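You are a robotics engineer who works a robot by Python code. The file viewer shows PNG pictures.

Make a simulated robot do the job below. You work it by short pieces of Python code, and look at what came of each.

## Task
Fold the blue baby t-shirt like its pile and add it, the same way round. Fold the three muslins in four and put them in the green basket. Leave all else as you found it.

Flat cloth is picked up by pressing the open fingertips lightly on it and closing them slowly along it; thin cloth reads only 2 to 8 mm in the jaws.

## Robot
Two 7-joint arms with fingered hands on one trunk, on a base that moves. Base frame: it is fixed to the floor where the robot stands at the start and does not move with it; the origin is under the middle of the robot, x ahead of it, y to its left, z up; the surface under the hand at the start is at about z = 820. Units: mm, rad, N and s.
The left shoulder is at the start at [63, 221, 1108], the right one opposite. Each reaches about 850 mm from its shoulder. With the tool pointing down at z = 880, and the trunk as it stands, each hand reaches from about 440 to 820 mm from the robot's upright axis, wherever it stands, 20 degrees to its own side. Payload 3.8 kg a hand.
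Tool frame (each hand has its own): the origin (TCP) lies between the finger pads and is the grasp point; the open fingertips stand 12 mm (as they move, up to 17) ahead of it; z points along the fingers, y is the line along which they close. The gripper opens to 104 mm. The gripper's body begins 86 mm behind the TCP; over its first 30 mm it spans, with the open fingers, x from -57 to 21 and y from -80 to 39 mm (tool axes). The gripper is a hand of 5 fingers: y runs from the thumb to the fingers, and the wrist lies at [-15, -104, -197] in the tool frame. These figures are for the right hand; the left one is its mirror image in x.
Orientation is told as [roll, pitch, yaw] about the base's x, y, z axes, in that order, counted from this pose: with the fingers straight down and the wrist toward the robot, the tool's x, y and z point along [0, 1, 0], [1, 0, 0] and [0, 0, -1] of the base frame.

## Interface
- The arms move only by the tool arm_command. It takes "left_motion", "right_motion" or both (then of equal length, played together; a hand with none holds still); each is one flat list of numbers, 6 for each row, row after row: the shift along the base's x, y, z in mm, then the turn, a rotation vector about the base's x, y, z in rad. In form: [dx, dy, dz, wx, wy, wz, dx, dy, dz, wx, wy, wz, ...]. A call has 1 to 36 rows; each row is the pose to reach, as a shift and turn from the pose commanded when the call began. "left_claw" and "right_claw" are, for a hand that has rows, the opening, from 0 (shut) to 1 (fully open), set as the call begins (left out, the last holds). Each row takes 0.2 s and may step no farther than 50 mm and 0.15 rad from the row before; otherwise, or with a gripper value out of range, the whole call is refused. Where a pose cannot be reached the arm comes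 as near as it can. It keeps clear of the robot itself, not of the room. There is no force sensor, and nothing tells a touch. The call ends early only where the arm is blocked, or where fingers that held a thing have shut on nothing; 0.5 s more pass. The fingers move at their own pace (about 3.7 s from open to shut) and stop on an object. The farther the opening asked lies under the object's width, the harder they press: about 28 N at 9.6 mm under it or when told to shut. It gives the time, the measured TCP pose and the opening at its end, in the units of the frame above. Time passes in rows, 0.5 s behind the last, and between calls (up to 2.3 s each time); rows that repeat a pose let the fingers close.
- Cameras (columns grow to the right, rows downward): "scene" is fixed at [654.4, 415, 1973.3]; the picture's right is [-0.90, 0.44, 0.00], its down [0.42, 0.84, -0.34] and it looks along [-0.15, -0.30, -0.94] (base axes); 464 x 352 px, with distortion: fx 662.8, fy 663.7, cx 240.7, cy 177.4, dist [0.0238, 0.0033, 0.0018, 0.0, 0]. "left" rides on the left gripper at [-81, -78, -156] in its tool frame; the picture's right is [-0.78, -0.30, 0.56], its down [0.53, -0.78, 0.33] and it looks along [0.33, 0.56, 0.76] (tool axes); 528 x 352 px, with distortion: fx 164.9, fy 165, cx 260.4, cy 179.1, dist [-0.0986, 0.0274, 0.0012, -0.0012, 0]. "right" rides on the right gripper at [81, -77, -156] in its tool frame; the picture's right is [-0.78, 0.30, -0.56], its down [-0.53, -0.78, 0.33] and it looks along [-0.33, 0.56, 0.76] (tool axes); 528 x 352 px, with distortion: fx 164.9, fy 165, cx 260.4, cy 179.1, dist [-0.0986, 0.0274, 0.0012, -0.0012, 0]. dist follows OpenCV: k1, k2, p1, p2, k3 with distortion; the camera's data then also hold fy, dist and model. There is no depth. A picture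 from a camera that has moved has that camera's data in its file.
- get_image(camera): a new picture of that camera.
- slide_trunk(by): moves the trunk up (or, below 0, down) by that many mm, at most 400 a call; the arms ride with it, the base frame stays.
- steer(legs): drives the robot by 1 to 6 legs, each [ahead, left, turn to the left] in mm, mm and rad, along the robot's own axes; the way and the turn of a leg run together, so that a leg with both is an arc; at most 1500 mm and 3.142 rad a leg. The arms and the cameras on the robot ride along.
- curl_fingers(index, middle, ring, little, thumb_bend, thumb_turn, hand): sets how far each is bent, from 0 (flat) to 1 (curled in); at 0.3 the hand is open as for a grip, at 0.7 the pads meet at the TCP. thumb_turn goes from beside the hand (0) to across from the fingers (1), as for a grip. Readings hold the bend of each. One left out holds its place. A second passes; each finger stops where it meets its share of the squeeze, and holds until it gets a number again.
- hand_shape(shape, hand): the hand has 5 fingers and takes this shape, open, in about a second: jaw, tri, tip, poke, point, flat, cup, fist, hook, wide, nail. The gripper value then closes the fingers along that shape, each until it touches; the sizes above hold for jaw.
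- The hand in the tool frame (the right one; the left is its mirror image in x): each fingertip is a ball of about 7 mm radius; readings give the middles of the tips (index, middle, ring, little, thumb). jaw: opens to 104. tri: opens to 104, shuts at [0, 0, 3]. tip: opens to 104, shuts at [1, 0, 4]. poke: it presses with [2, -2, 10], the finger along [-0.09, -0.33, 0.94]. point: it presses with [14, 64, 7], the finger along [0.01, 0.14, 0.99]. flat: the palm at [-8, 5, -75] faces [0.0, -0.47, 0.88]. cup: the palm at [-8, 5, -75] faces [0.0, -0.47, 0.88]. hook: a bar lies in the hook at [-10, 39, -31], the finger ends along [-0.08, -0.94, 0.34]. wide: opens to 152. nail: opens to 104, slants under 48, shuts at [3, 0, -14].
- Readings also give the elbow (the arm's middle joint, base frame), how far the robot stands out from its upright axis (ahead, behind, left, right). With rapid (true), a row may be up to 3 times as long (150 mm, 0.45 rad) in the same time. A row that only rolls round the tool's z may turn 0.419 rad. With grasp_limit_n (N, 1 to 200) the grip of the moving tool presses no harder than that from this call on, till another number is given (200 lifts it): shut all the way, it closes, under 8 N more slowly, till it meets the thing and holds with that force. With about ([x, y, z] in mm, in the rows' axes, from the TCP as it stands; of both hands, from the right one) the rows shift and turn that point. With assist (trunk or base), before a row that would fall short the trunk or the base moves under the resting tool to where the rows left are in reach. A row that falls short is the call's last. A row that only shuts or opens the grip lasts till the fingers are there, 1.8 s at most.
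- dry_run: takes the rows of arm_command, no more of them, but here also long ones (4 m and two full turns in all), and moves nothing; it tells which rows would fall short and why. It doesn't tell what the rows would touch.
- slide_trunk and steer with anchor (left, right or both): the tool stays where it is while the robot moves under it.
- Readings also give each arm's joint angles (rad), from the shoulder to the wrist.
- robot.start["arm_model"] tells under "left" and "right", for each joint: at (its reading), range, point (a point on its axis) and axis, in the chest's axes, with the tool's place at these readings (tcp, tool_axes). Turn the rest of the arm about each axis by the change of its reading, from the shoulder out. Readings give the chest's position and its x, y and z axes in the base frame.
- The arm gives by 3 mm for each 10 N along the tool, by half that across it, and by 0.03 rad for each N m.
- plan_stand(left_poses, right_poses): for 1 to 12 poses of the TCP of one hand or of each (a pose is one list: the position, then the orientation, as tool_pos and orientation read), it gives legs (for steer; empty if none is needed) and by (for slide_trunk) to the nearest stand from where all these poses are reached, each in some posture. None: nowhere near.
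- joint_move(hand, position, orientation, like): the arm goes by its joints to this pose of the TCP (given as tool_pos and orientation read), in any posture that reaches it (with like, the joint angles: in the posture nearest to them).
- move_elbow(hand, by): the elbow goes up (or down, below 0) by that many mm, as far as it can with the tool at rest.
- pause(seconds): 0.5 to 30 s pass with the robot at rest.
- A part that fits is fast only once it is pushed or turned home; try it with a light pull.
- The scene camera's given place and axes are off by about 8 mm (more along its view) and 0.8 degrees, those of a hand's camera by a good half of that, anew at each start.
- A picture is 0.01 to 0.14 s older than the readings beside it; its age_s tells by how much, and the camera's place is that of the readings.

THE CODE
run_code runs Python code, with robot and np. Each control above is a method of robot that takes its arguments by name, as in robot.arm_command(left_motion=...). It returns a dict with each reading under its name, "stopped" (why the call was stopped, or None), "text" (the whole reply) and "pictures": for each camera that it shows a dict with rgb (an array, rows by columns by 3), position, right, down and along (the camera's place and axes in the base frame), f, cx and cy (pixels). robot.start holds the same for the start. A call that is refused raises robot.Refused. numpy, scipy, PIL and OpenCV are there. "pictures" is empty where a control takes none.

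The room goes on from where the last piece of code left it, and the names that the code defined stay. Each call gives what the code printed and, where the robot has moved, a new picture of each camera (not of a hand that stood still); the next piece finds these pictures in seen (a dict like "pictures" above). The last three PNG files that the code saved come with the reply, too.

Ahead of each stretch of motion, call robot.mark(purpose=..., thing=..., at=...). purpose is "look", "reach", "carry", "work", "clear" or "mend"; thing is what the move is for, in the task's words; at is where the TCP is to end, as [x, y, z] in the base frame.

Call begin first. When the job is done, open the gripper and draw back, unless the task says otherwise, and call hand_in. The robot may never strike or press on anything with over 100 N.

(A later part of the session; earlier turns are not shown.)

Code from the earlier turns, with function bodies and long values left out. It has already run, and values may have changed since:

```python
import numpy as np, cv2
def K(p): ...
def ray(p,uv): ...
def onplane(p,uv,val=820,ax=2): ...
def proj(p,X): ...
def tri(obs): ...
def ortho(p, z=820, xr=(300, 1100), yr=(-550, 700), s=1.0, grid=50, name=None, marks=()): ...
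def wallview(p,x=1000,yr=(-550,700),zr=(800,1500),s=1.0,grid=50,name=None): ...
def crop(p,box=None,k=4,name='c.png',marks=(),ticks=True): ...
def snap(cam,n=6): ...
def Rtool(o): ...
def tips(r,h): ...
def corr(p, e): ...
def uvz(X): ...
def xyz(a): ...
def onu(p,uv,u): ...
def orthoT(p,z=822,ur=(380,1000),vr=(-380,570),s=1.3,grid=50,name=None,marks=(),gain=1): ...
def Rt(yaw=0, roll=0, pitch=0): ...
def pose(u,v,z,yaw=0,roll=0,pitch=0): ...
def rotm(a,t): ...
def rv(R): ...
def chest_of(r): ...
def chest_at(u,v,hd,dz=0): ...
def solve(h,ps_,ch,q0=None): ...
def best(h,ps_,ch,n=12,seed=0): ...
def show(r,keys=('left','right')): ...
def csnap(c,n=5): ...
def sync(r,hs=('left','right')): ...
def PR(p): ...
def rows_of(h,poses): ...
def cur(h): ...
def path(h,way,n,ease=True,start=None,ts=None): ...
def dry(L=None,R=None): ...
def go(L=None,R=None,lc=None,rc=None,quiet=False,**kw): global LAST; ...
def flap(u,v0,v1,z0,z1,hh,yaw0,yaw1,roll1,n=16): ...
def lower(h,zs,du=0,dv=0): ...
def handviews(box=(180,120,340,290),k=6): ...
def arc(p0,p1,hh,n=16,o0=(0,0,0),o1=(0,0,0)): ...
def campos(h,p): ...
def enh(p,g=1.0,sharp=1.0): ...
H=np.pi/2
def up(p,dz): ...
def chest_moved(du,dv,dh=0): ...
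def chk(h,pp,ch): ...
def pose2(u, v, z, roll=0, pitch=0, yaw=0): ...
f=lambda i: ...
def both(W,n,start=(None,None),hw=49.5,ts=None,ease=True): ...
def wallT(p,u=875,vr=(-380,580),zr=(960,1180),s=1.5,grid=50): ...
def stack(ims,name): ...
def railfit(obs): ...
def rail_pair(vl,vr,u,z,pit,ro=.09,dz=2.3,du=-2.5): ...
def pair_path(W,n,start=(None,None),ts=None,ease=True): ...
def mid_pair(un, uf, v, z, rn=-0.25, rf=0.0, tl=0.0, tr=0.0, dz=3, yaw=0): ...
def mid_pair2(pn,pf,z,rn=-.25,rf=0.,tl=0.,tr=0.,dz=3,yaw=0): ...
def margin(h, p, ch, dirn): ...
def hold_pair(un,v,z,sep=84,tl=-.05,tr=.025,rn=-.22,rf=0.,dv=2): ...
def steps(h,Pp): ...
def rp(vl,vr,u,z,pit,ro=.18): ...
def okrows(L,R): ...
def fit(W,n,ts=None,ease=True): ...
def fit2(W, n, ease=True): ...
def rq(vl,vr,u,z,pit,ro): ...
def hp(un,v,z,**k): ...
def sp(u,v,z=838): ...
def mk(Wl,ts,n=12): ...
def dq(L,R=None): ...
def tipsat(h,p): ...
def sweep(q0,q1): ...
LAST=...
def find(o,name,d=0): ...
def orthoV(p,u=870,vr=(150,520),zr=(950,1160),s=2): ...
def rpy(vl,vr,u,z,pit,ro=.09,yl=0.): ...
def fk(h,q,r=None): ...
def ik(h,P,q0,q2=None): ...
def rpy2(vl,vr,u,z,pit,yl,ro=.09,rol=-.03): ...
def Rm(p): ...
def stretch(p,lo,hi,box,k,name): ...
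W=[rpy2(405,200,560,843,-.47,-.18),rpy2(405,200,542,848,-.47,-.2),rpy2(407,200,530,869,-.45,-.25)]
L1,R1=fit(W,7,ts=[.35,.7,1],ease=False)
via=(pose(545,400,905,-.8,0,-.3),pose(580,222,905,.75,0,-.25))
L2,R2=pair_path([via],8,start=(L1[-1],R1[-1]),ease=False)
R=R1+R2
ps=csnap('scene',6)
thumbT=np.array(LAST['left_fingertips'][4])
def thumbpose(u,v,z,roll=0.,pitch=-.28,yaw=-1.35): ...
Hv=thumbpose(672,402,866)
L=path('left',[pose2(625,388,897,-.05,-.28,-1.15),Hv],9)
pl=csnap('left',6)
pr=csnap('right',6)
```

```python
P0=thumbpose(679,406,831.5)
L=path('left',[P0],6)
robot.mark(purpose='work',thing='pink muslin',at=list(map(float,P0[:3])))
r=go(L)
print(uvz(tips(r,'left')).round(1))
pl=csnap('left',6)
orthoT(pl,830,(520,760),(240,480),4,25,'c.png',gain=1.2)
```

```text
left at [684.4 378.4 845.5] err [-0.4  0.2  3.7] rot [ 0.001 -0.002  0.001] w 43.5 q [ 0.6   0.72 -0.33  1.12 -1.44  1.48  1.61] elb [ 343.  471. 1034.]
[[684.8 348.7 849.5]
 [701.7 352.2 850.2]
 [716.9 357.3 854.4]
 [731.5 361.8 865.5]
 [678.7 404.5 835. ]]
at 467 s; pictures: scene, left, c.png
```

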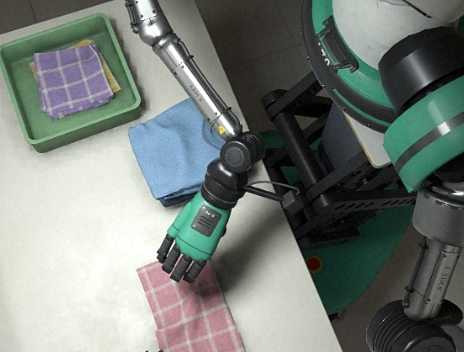

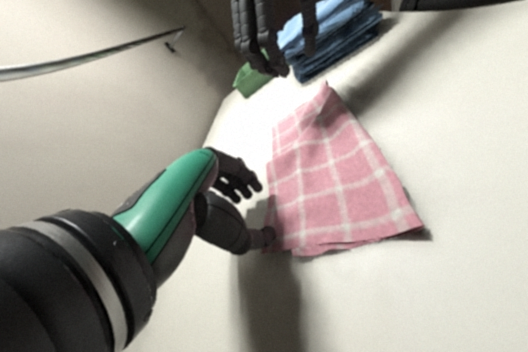

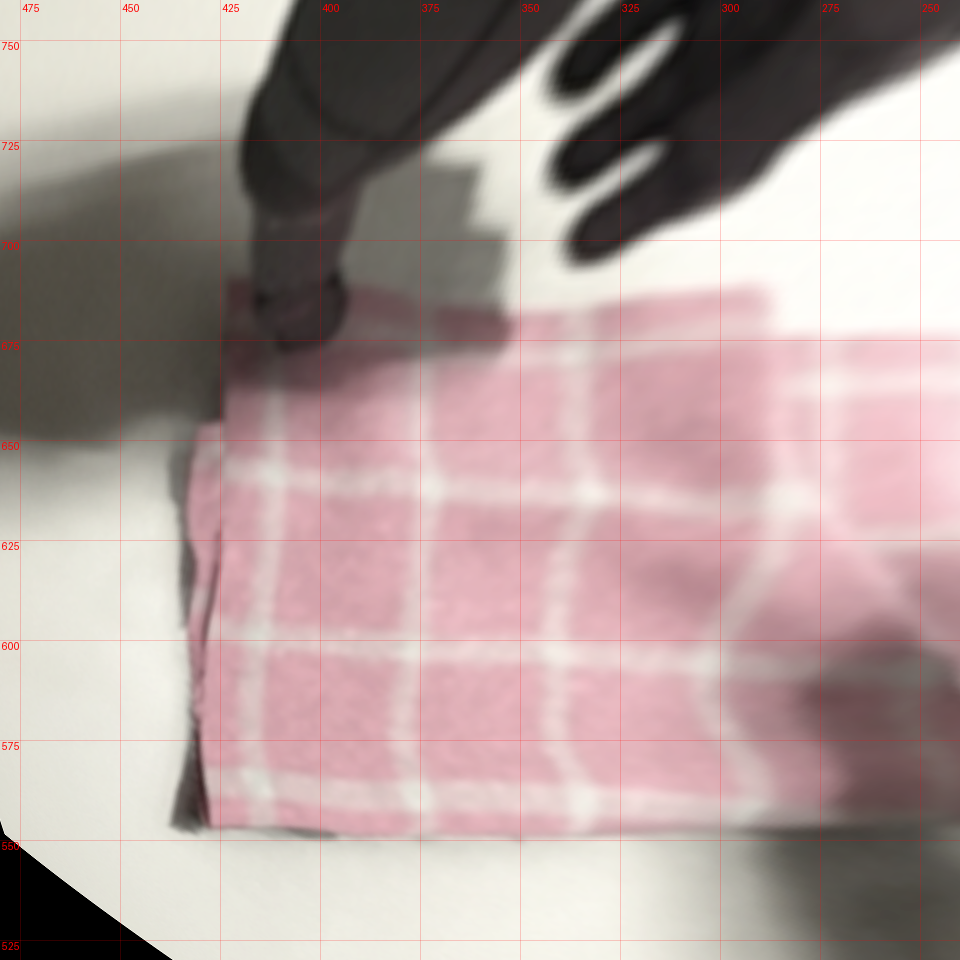

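```python
P1=thumbpose(662,425,832.3)
L=path('left',[thumbpose(672,418,832.3),P1],7)
r=go(L)
print(uvz(tips(r,'left')).round(1))
pl=csnap('left',6);ps=csnap('scene',4)
orthoT(pl,830,(520,760),(240,480),4,25,'c.png',gain=1.2)
orthoT(ps,826,(480,780),(120,480),2.8,50,'a.png',gain=1.1)
crop(pl,(230,70,450,280),5,'b.png')
```

```text
left at [669.  396.4 846. ] err [ 1.2 -0.7  3.4] rot [ 0.    -0.004 -0.001] w 44.4 q [ 0.55  0.77 -0.3   1.15 -1.4   1.5   1.59] elb [ 329.  481. 1036.]
[[669.4 366.8 850.1]
 [686.2 370.2 850.7]
 [701.5 375.3 855. ]
 [716.  379.8 866.1]
 [663.9 424.4 834.5]]
at 469 s; pictures: scene, left, c.png, a.png, b.png
```

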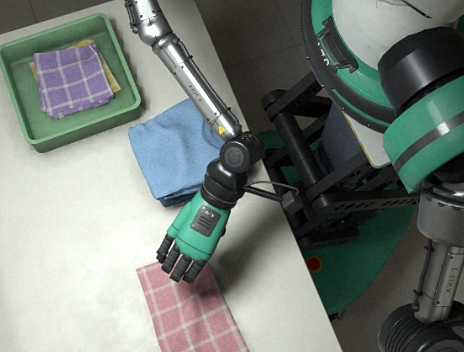

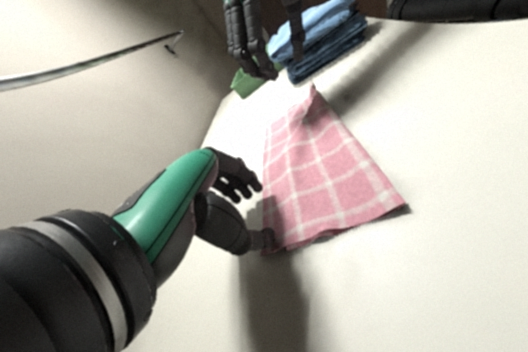

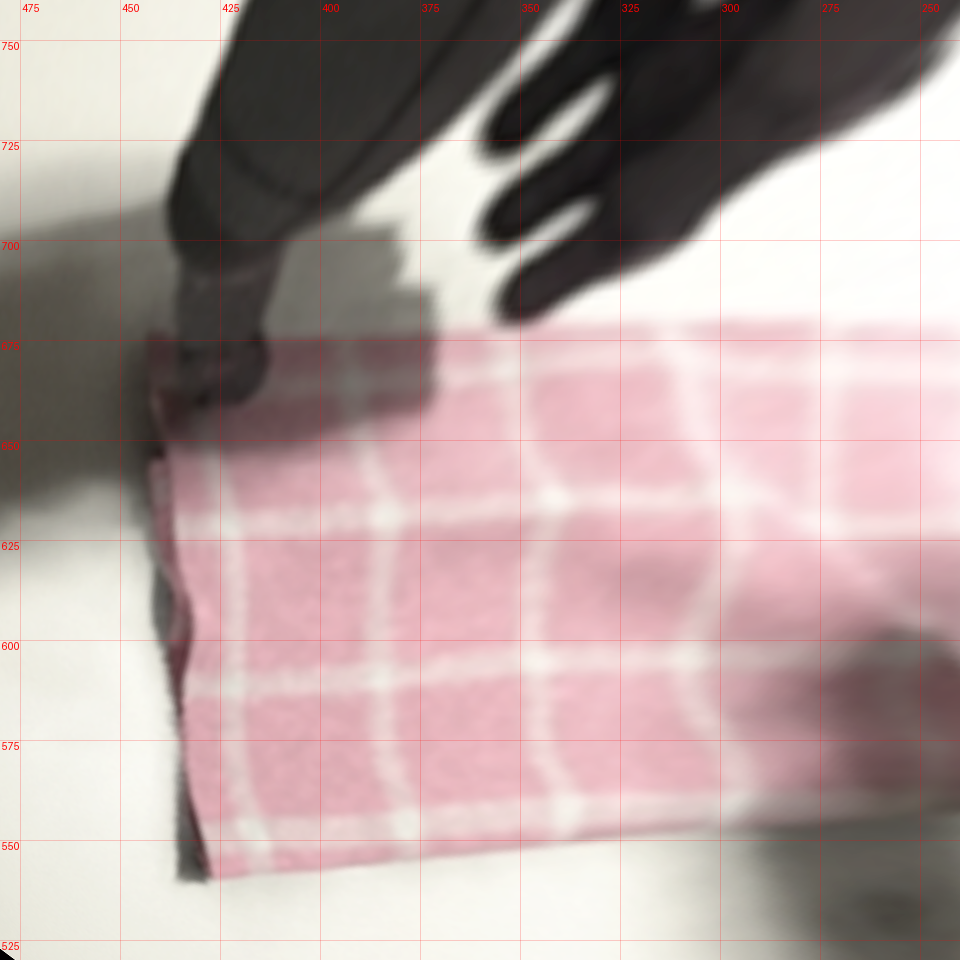

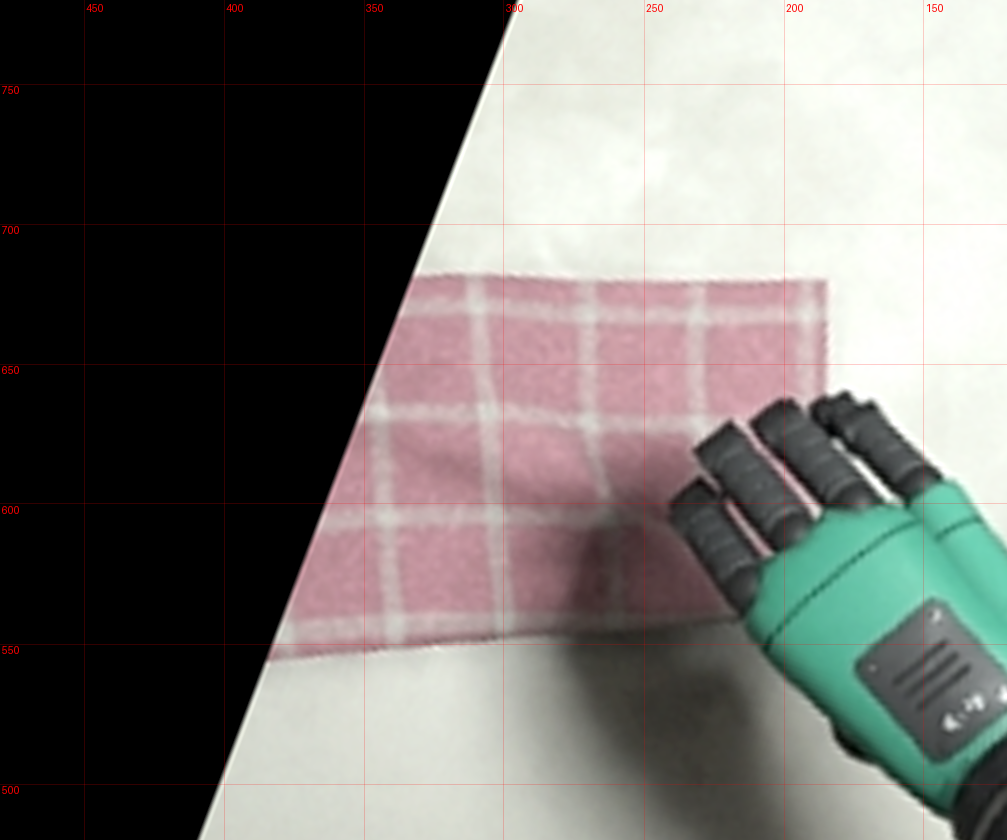

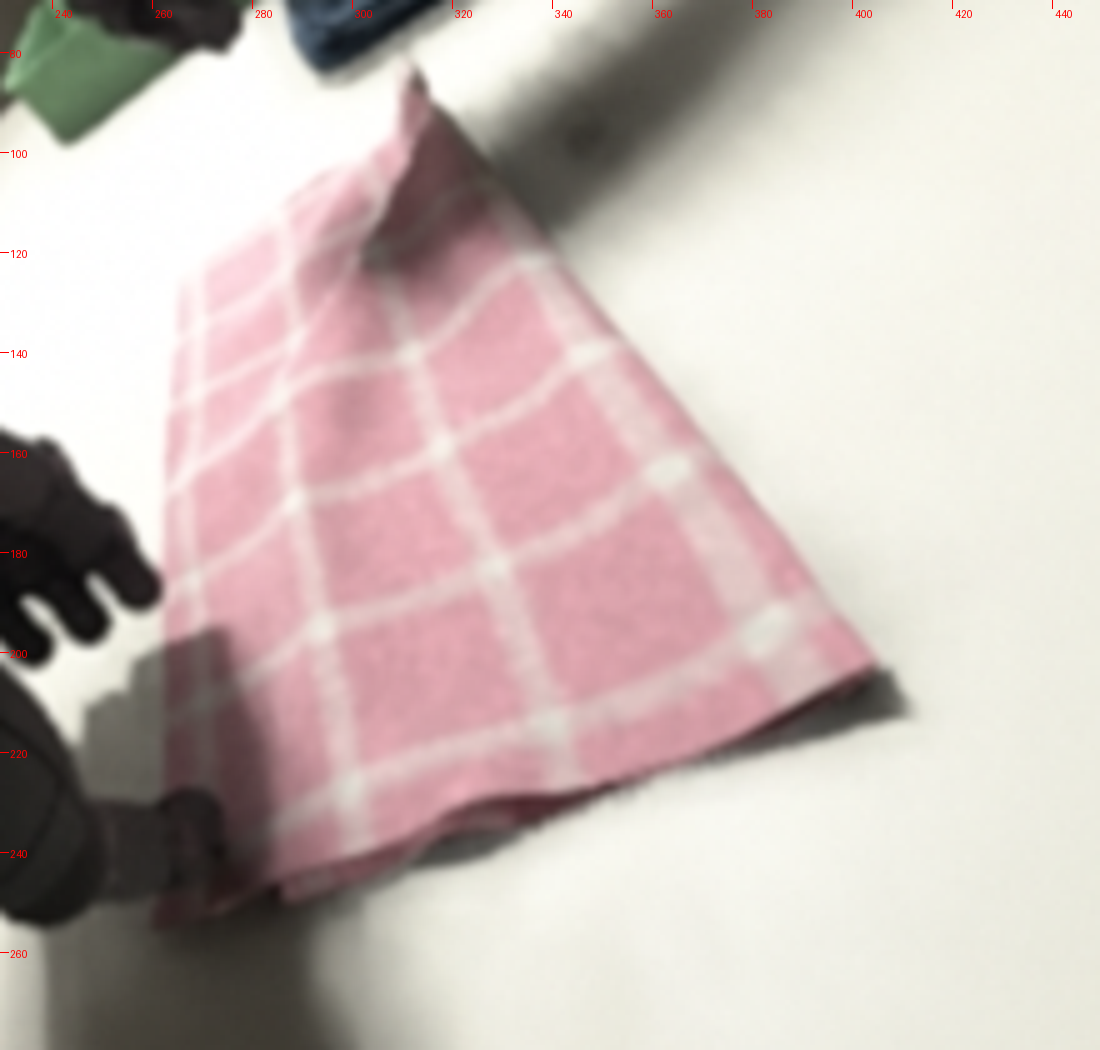

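```python
def midpair(un,vn,zl,zr,ph=.055,sep=81):
    return pose(un,vn,zl,-H+ph,-.05,-.22),pose(un+sep,vn+sep*ph,zr,H+ph,.025,0)
hv_=midpair(563,311,866,860)
c=cur('left');up=list(c);up[2]+=22
W=[(up,pose(590,226,905,.85,0,-.22)),(pose(600,385,888,-1.45,-.12,-.15),pose(628,250,893,1.3,0,-.08)),(pose(566,335,877,-H+.055,-.05,-.22),pose(643,292,873,H+.03,.02,0)),hv_]
L,R=fit(W,15,ts=[.15,.48,.8,1])
print(dq(L,R),steps('left',L),steps('right',R))
for a,b in list(zip(L,R))[::2]:
    ta=uvz(np.array(a[:3])+np.array(LAST['left_fingertips'])@Rtool(a[3:]).T);tb=uvz(np.array(b[:3])+np.array(LAST['right_fingertips'])@Rtool(b[3:]).T)
    print(uvz(a[:3]).round(0),uvz(b[:3]).round(0),'min tip gap',np.linalg.norm(ta[:,None]-tb[None],axis=2).min().round(0),'low',ta[:,2].min().round(0))
```

```text
every row is in reach (np.float64(23.6), 0.068) (np.float64(13.6), 0.134)
[668. 397. 849.] [582. 223. 905.] min tip gap 148.0 low 837.0
[668. 397. 864.] [589. 226. 905.] min tip gap 137.0 low 852.0
[647. 394. 878.] [606. 234. 902.] min tip gap 109.0 low 868.0
[604. 386. 888.] [626. 248. 894.] min tip gap 82.0 low 880.0
[579. 365. 885.] [637. 268. 884.] min tip gap 51.0 low 879.0
[566. 337. 877.] [643. 291. 874.] min tip gap 43.0 low 873.0
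[563. 320. 871.] [644. 306. 865.] min tip gap 55.0 low 866.0
[563. 311. 866.] [644. 315. 860.] min tip gap 53.0 low 861.0
at 469 s; pictures: scene
```

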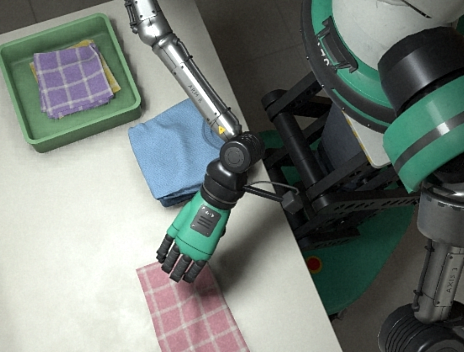

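```python
W=[(up,pose(590,224,905,.85,0,-.22)),(pose(590,398,888,-1.47,-.12,-.18),pose(632,234,895,1.3,0,-.08)),(pose(561,362,880,-H+.055,-.05,-.22),pose(648,270,878,H+.03,.02,0)),hv_]
L,R=fit(W,15,ts=[.15,.45,.72,1])
print(dq(L,R),steps('left',L),steps('right',R))
robot.mark(purpose='reach',thing='pink muslin',at=list(map(float,L[-1][:3])))
r=go(L,R)
pl=csnap('left',6);pr=csnap('right',6)
tl_=uvz(tips(r,'left'));tr_=uvz(tips(r,'right'));print(tl_.round(0));print(tr_.round(0))
orthoT(pl,832,(500,740),(160,470),3.4,25,'a.png',gain=1.0,marks=list(tl_)+list(tr_))
orthoT(pr,826,(500,740),(160,470),3.4,25,'b.png',gain=1.0,marks=list(tl_)+list(tr_))
print(uvz(pl['position']),uvz(pr['position']))
```

```text
every row is in reach (np.float64(29.4), 0.086) (np.float64(15.5), 0.148)
left at [562.6 311.1 866.5] err [-0.4  0.1  0.5] rot [-0.002  0.006  0.003] w 43.8 q [-0.04  1.   -0.1   2.02 -1.58  1.18  1.83] elb [ 214.  522. 1053.]
right at [644.  314.5 859.6] err [ 0.  -1.  -0.4] rot [-0.001  0.001 -0.002] w 44.1 q [ 1.35 -0.15 -1.66  0.91  1.77 -0.79 -0.68] elb [ 509.  -74. 1130.]
[[559. 282. 863.]
 [576. 282. 867.]
 [590. 284. 875.]
 [603. 284. 889.]
 [562. 340. 861.]]
[[636. 343. 856.]
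 [654. 344. 856.]
 [671. 346. 860.]
 [685. 348. 872.]
 [645. 284. 856.]]
[444.554 390.846 993.478] [ 568.42   229.678 1013.562]
at 472 s; pictures: scene, right, left, a.png, b.png
```

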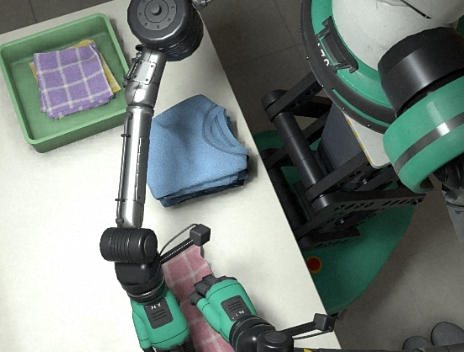

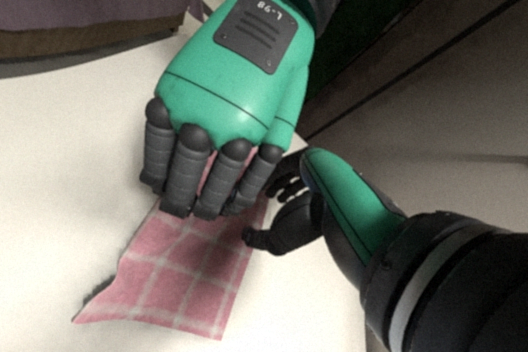

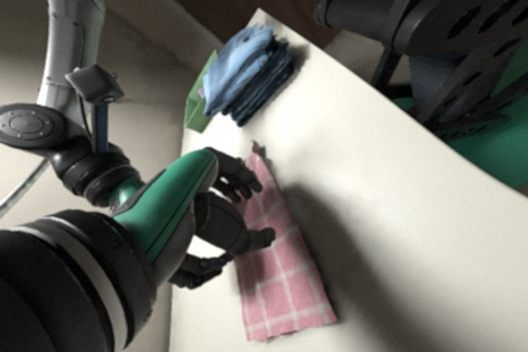

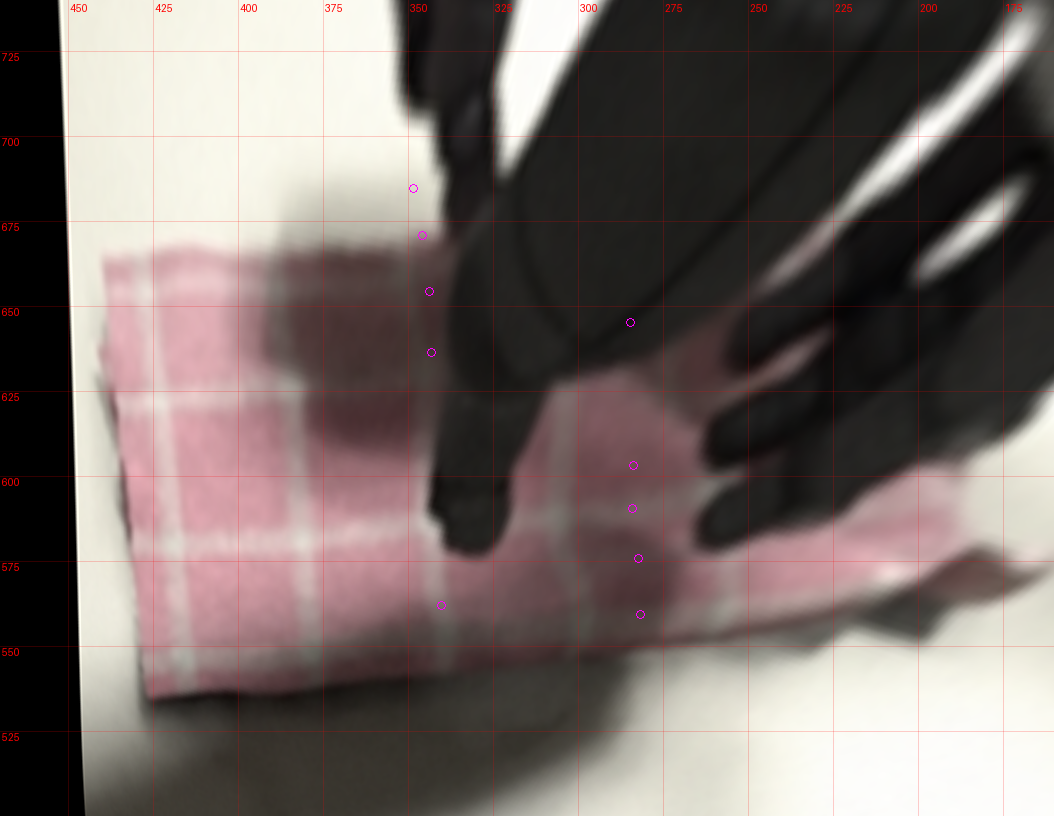

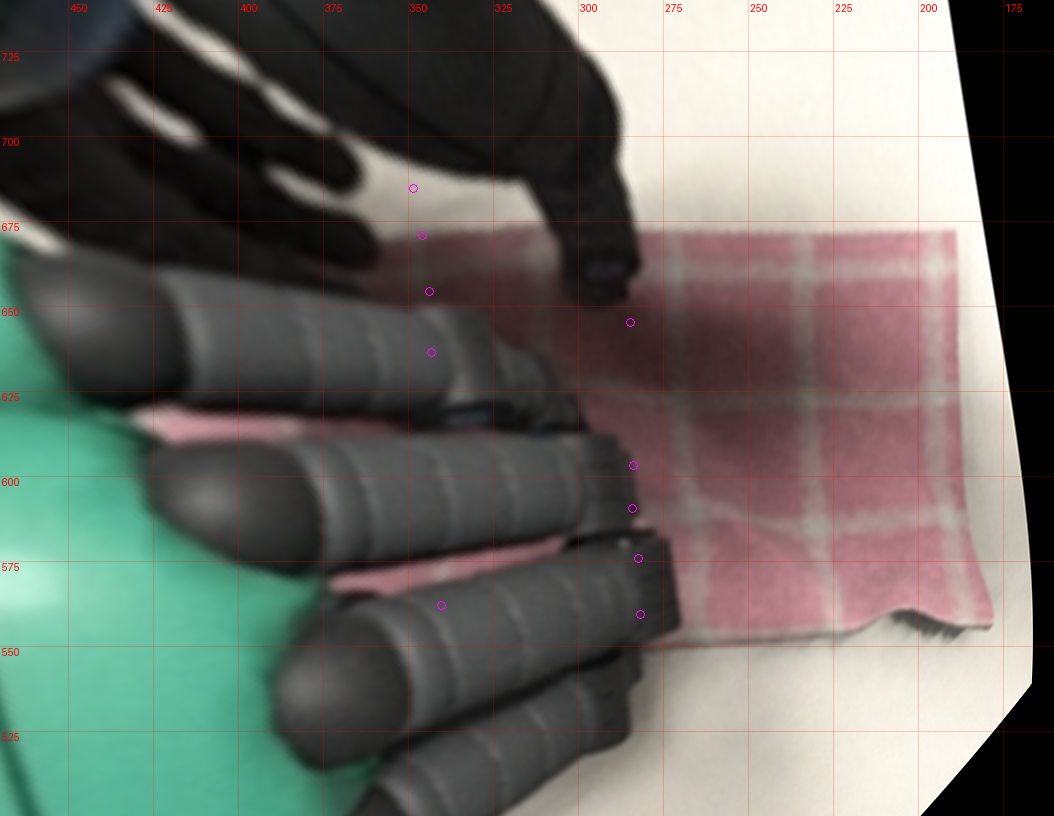

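```python
MP=midpair(560,308,834,827,ph=.083,sep=80)
L,R=fit([MP],6)
print(dq(L,R))
r=go(L,R)
tl_=uvz(tips(r,'left'));tr_=uvz(tips(r,'right'));print(tl_.round(1));print(tr_.round(1))
pl=csnap('left',6);pr=csnap('right',6)
orthoT(pl,830,(500,740),(160,470),3.4,25,'a.png',gain=1.2,marks=list(tl_)+list(tr_))
orthoT(pr,826,(500,740),(160,470),3.4,25,'b.png',gain=1.4,marks=list(tl_)+list(tr_))
```

```text
every row is in reach
left at [559.1 307.8 837.6] err [-0.9 -0.2  3.6] rot [ 0.007  0.    -0.004] w 44.1 q [-0.06  0.95 -0.13  1.99 -1.64  1.14  1.8 ] elb [ 208.  513. 1041.]
right at [639.3 314.2 830.3] err [-0.7 -0.5  3.3] rot [ 0.007 -0.001 -0.003] w 44.4 q [ 1.27 -0.19 -1.65  0.82  1.77 -0.78 -0.78] elb [ 499.  -65. 1112.]
[[556.3 278.2 834.1]
 [572.9 279.2 838.3]
 [587.5 281.2 846. ]
 [600.1 281.1 860. ]
 [558.  337.8 832.9]]
[[630.7 342.6 826.8]
 [648.8 343.7 827. ]
 [665.1 346.  831.3]
 [679.  349.1 843.1]
 [642.9 284.1 826.5]]
at 474 s; pictures: scene, right, left, a.png, b.png
```

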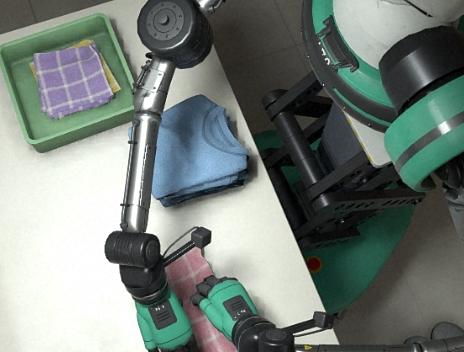

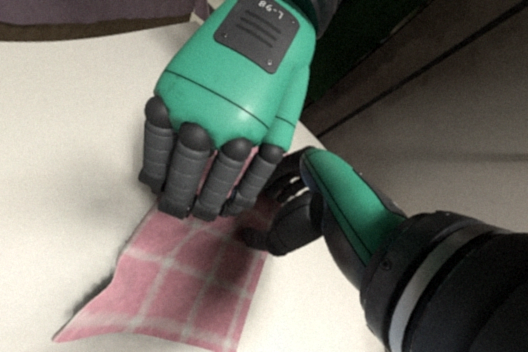

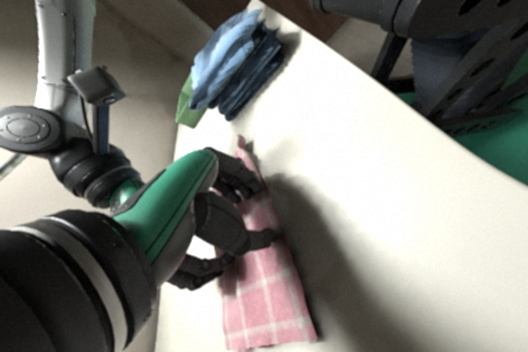

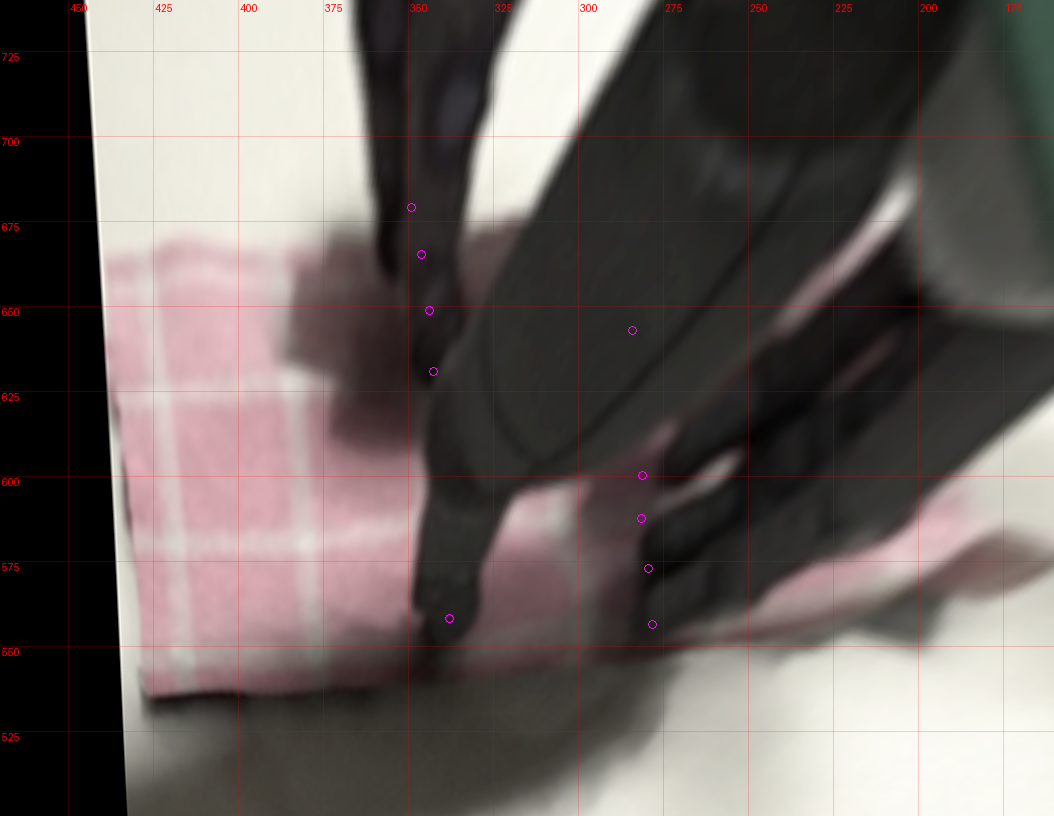

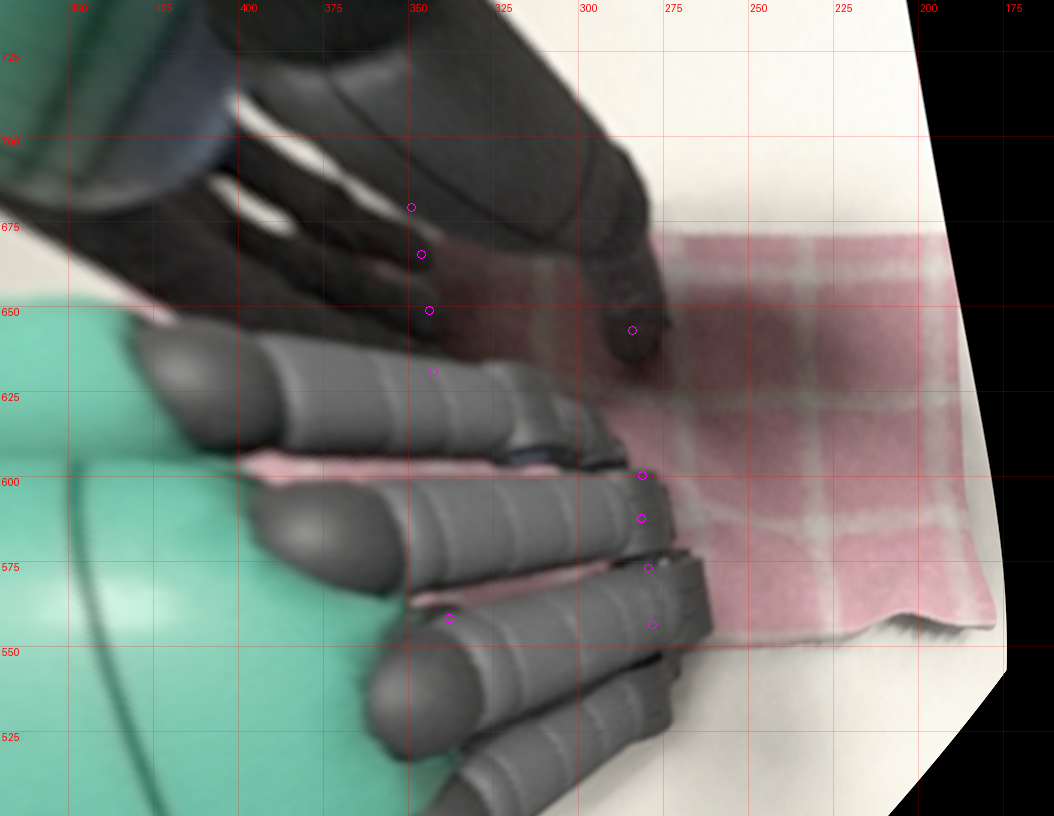

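```python
a=pose(560,308,833.2,-H+.083,-.038,-.22);b=pose(640,314.6,826.3,H+.083,.022,0)
robot.mark(purpose='work',thing='pink muslin',at=list(map(float,a[:3])))
r=go([a]*9,[b]*9,lc=0,rc=0,grasp_limit_n=12)
tl_=uvz(tips(r,'left'));tr_=uvz(tips(r,'right'));print(tl_.round(1));print(tr_.round(1))
pl=csnap('left',6);pr=csnap('right',6)
orthoT(pl,830,(500,740),(160,470),3.4,25,'a.png',gain=1.2)
orthoT(pr,826,(500,740),(160,470),3.4,25,'b.png',gain=1.4)
```

```text
left at [559.7 306.3 837.7] err [-0.3 -1.7  4.5] rot [-0.003 -0.005 -0.001] w 0.0 q [-0.07  0.95 -0.13  2.   -1.64  1.14  1.8 ] elb [ 207.  513. 1041.]
right at [638.9 313.9 829.9] err [-1.1 -0.7  3.6] rot [ 0.    -0.     0.005] w 0.0 q [ 1.28 -0.19 -1.64  0.81  1.77 -0.79 -0.79] elb [ 499.  -63. 1112.]
[[555.7 295.4 832.9]
 [572.  305.  835.3]
 [586.4 309.3 844. ]
 [598.3 308.4 859. ]
 [562.1 319.2 833.5]]
[[632.4 315.8 826.1]
 [650.  317.8 826. ]
 [667.2 316.3 828.7]
 [681.1 319.6 842.3]
 [639.6 301.3 827. ]]
at 476 s; pictures: scene, right, left, a.png, b.png
```

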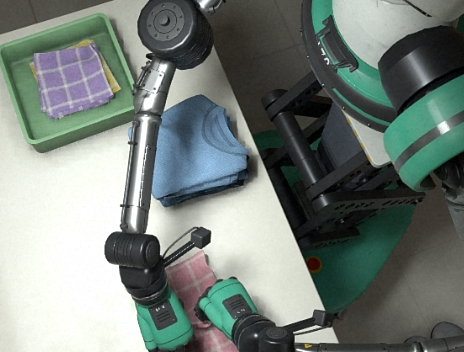

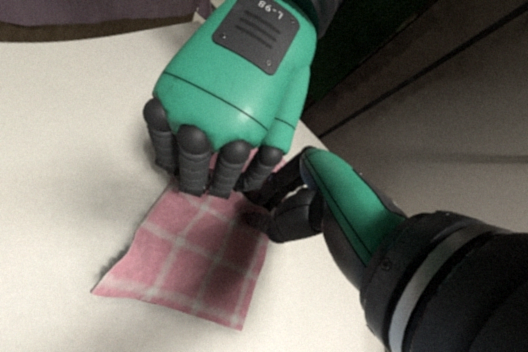

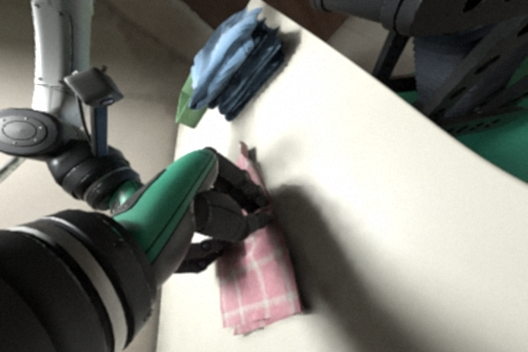

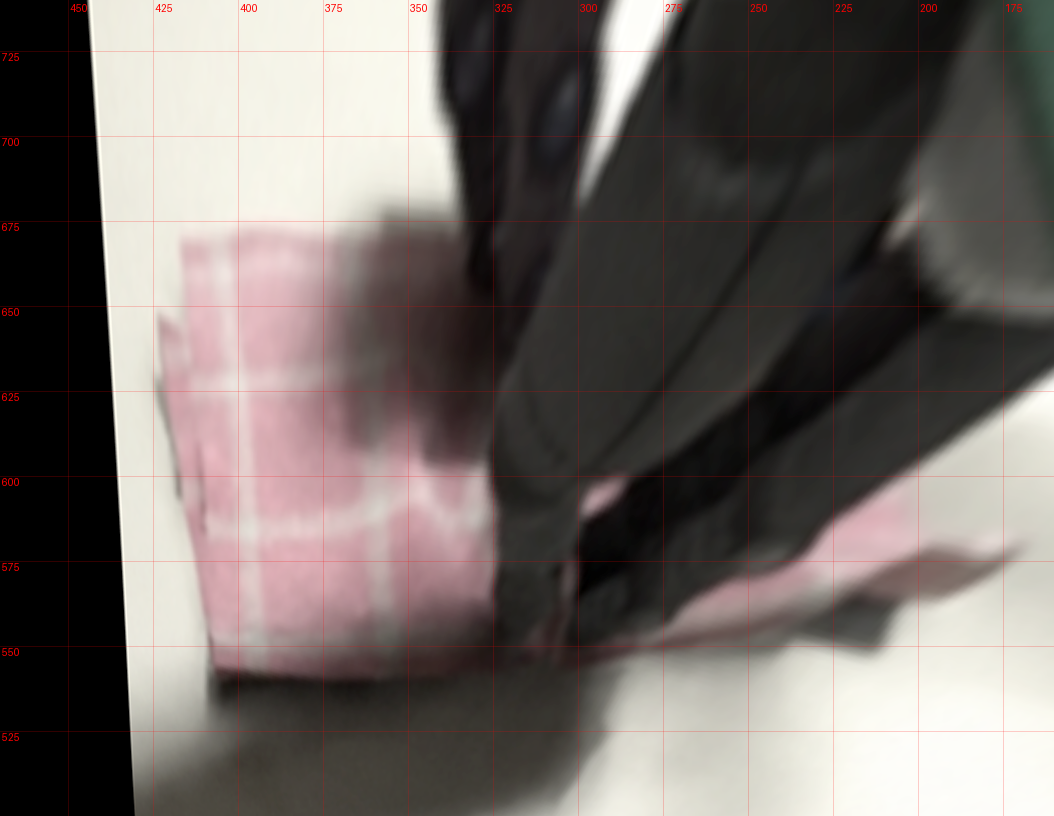

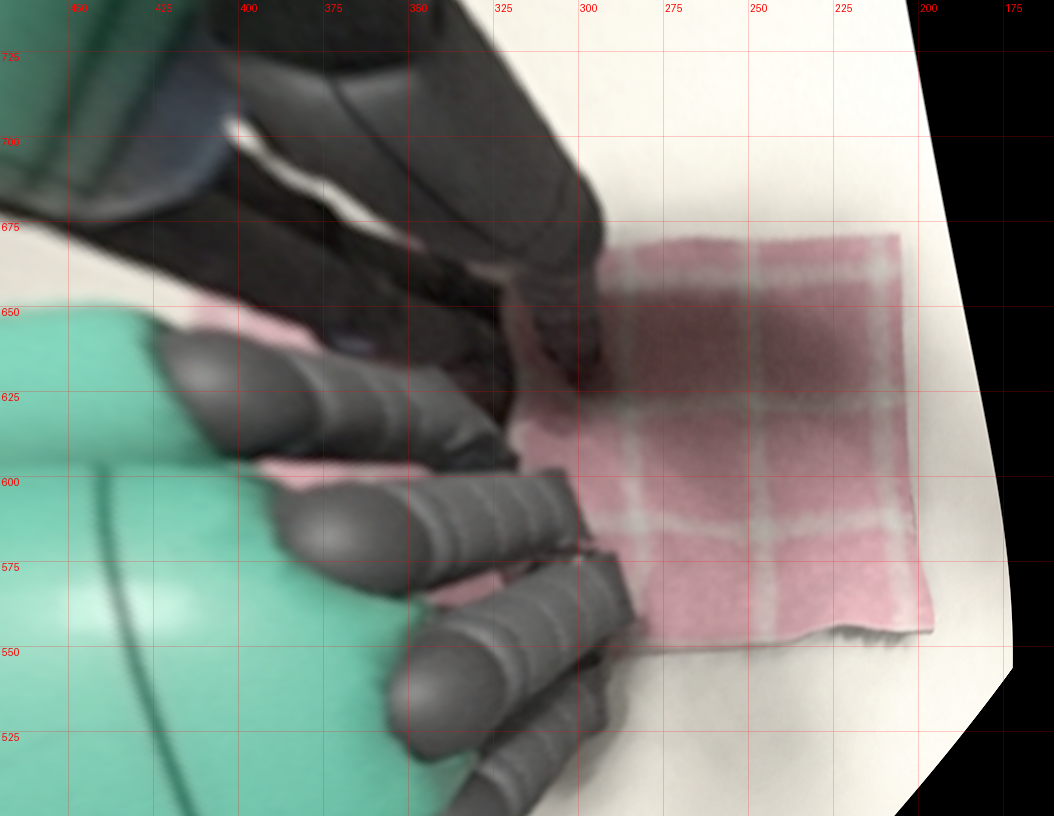

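```python
W=[(pose(560,308,853,-H+.083,-.04,-.22),pose(640,314.6,846.5,H+.083,.022,0)),(pose(560,309,890,-H+.06,-.045,-.22),pose(640.5,314,884,H+.06,.024,0))]
L,R=fit(W,8,ts=[.5,1])
r=go(L,R)
tl_=uvz(tips(r,'left'));tr_=uvz(tips(r,'right'));print(tl_.round(1));print(tr_.round(1))
pl=csnap('left',6);pr=csnap('right',6)
crop(enh(pl,.7) if isinstance(enh(pl,.7),dict) else pl,(190,130,350,330),5,'a.png')
crop(enh(pr,.7) if isinstance(enh(pr,.7),dict) else pr,(100,130,320,330),5,'b.png')
```

```text
left at [559.8 308.2 890.4] err [-0.2 -0.8  0.4] rot [-0.003  0.    -0.002] w 0.0 q [-0.04  1.02 -0.05  2.08 -1.56  1.21  1.88] elb [ 213.  526. 1059.]
right at [640.4 313.3 883. ] err [-0.1 -0.7 -1. ] rot [ 0.002  0.006 -0.001] w 0.0 q [ 1.39 -0.12 -1.65  0.98  1.76 -0.81 -0.62] elb [ 515.  -83. 1141.]
[[555.1 300.6 886. ]
 [572.2 305.8 888.2]
 [586.1 310.4 895.8]
 [598.5 309.4 911.5]
 [562.1 319.  887.4]]
[[633.5 316.9 879.1]
 [651.6 316.8 879. ]
 [668.3 315.1 883.3]
 [682.9 317.7 895.1]
 [640.6 301.4 879.7]]
at 479 s; pictures: scene, right, left, a.png, b.png
```

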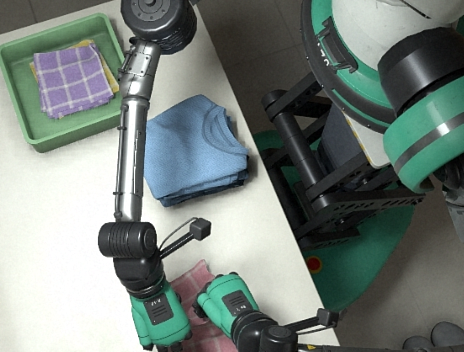

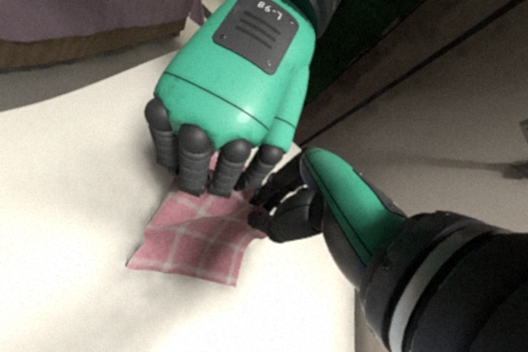

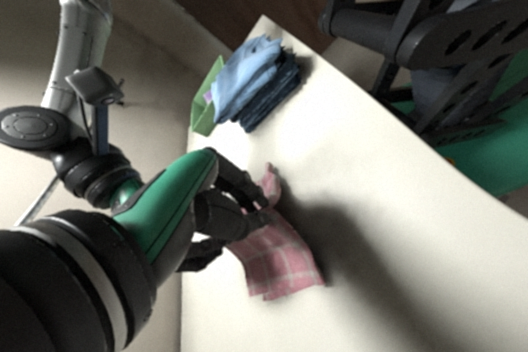

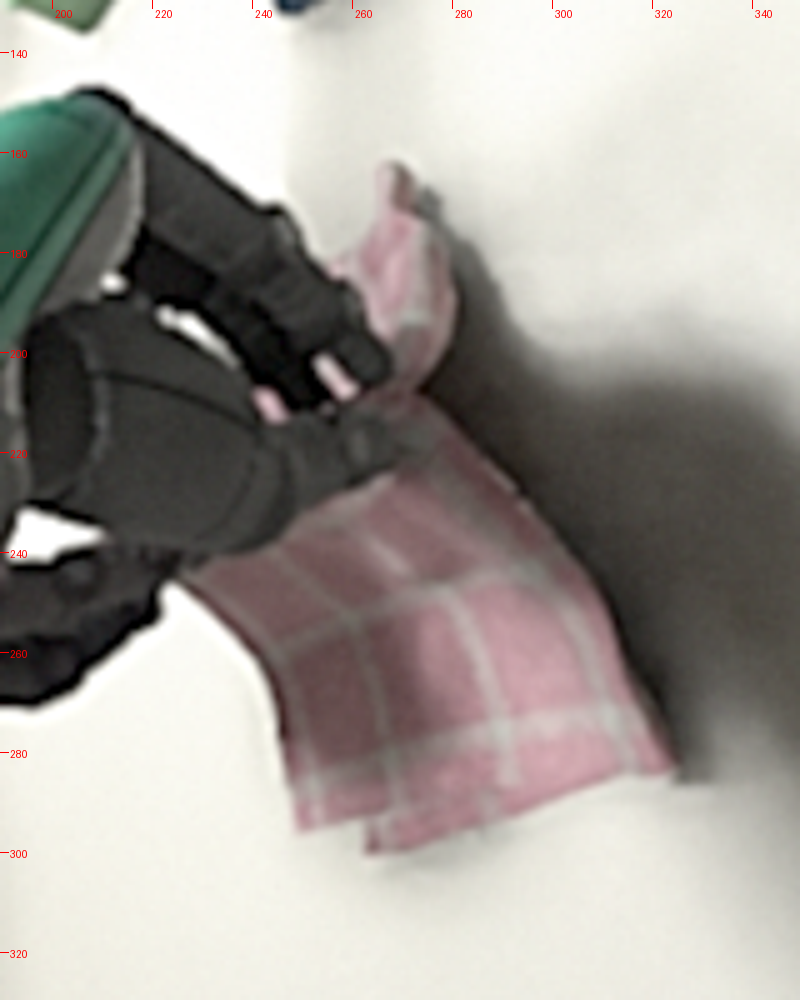

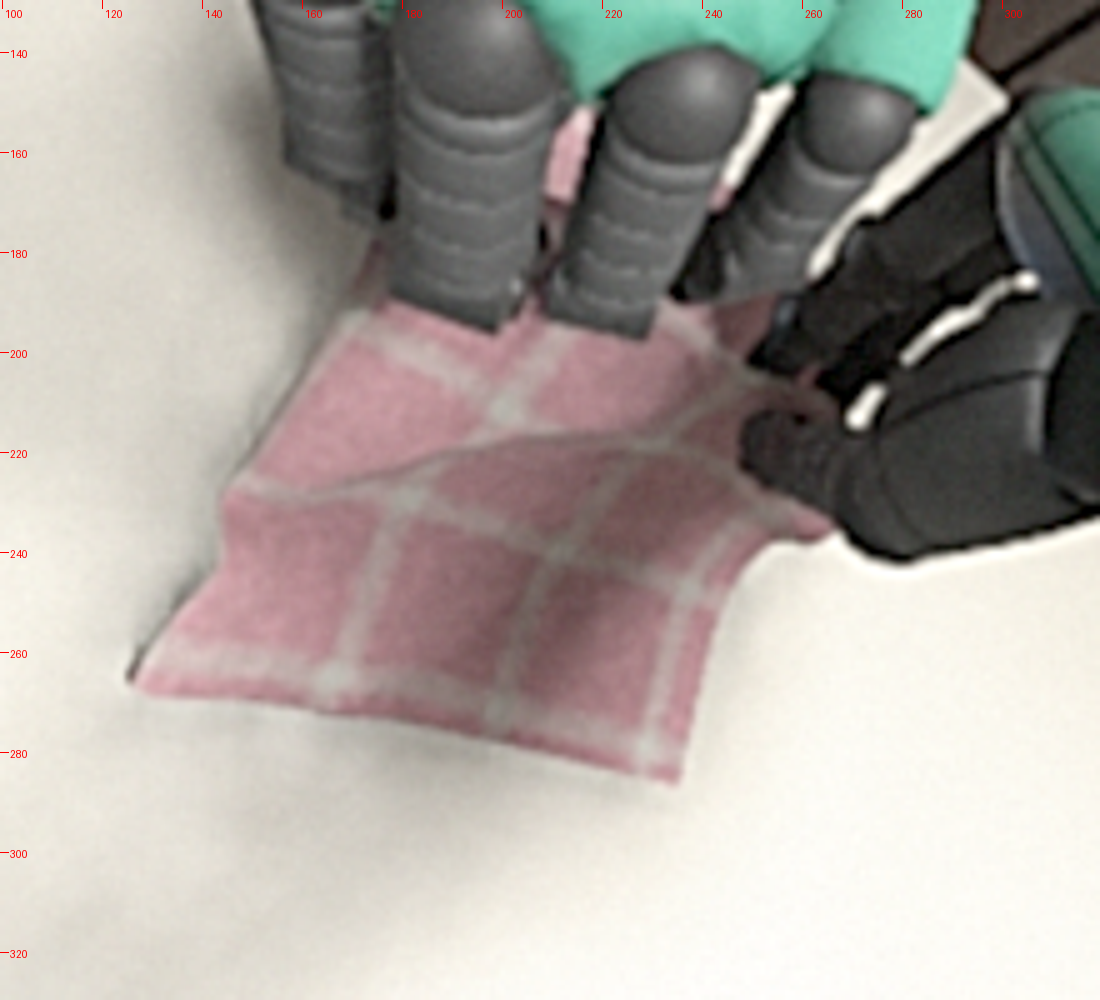

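```python
def hq(un,v,z,**k): return hold_pair(un,v,z,sep=81,dv=1,**k)
W=[hq(563,307,950),hq(600,275,1003),hq(655,160,1010),hq(662,30,990)]
L,R=fit2(W,22)
print(dq(L,R),steps('left',L),steps('right',R))
robot.mark(purpose='carry',thing='pink muslin',at=list(map(float,hq(633,-234,882)[0][:3])))
r=go(L,R)
tl_=uvz(tips(r,'left'));tr_=uvz(tips(r,'right'));print(tl_.round(1));print(tr_.round(1))
pl=csnap('left',6);pr=csnap('right',6);ps=csnap('scene',6)
stretch(pl,10,200,(190,150,350,310),6,'a.png');stretch(pr,10,200,(130,150,310,310),6,'b.png')
orthoT(ps,850,(540,840),(-340,100),2.4,50,'c.png')
```

```text
every row is in reach (np.float64(25.8), 0.015) (np.float64(25.8), 0.016)
left at [661.4  29.3 993.1] err [-0.6  0.3  0.1] rot [ 0.     0.003 -0.002] w 0.0 q [ 0.92  0.34 -0.81  1.77 -1.98  1.39  2.47] elb [ 437.  367. 1043.]
right at [742.7  30.7 985.8] err [-0.3 -0.3 -1.2] rot [ 0.001 -0.     0.003] w 0.0 q [ 1.46  0.6  -1.38  1.34  1.91 -1.15 -0.89] elb [ 505. -290. 1172.]
[[ 656.2   22.   988.6]
 [ 673.6   26.1  990.8]
 [ 687.8   29.8  998.5]
 [ 700.1   28.  1014.2]
 [ 664.3   40.   990.2]]
[[736.   34.6 981.9]
 [754.1  33.6 981.9]
 [770.6  30.9 986.2]
 [785.3  32.7 998.2]
 [742.3  18.8 982.5]]
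at 484 s; pictures: scene, right, left, a.png, b.png, c.png
```

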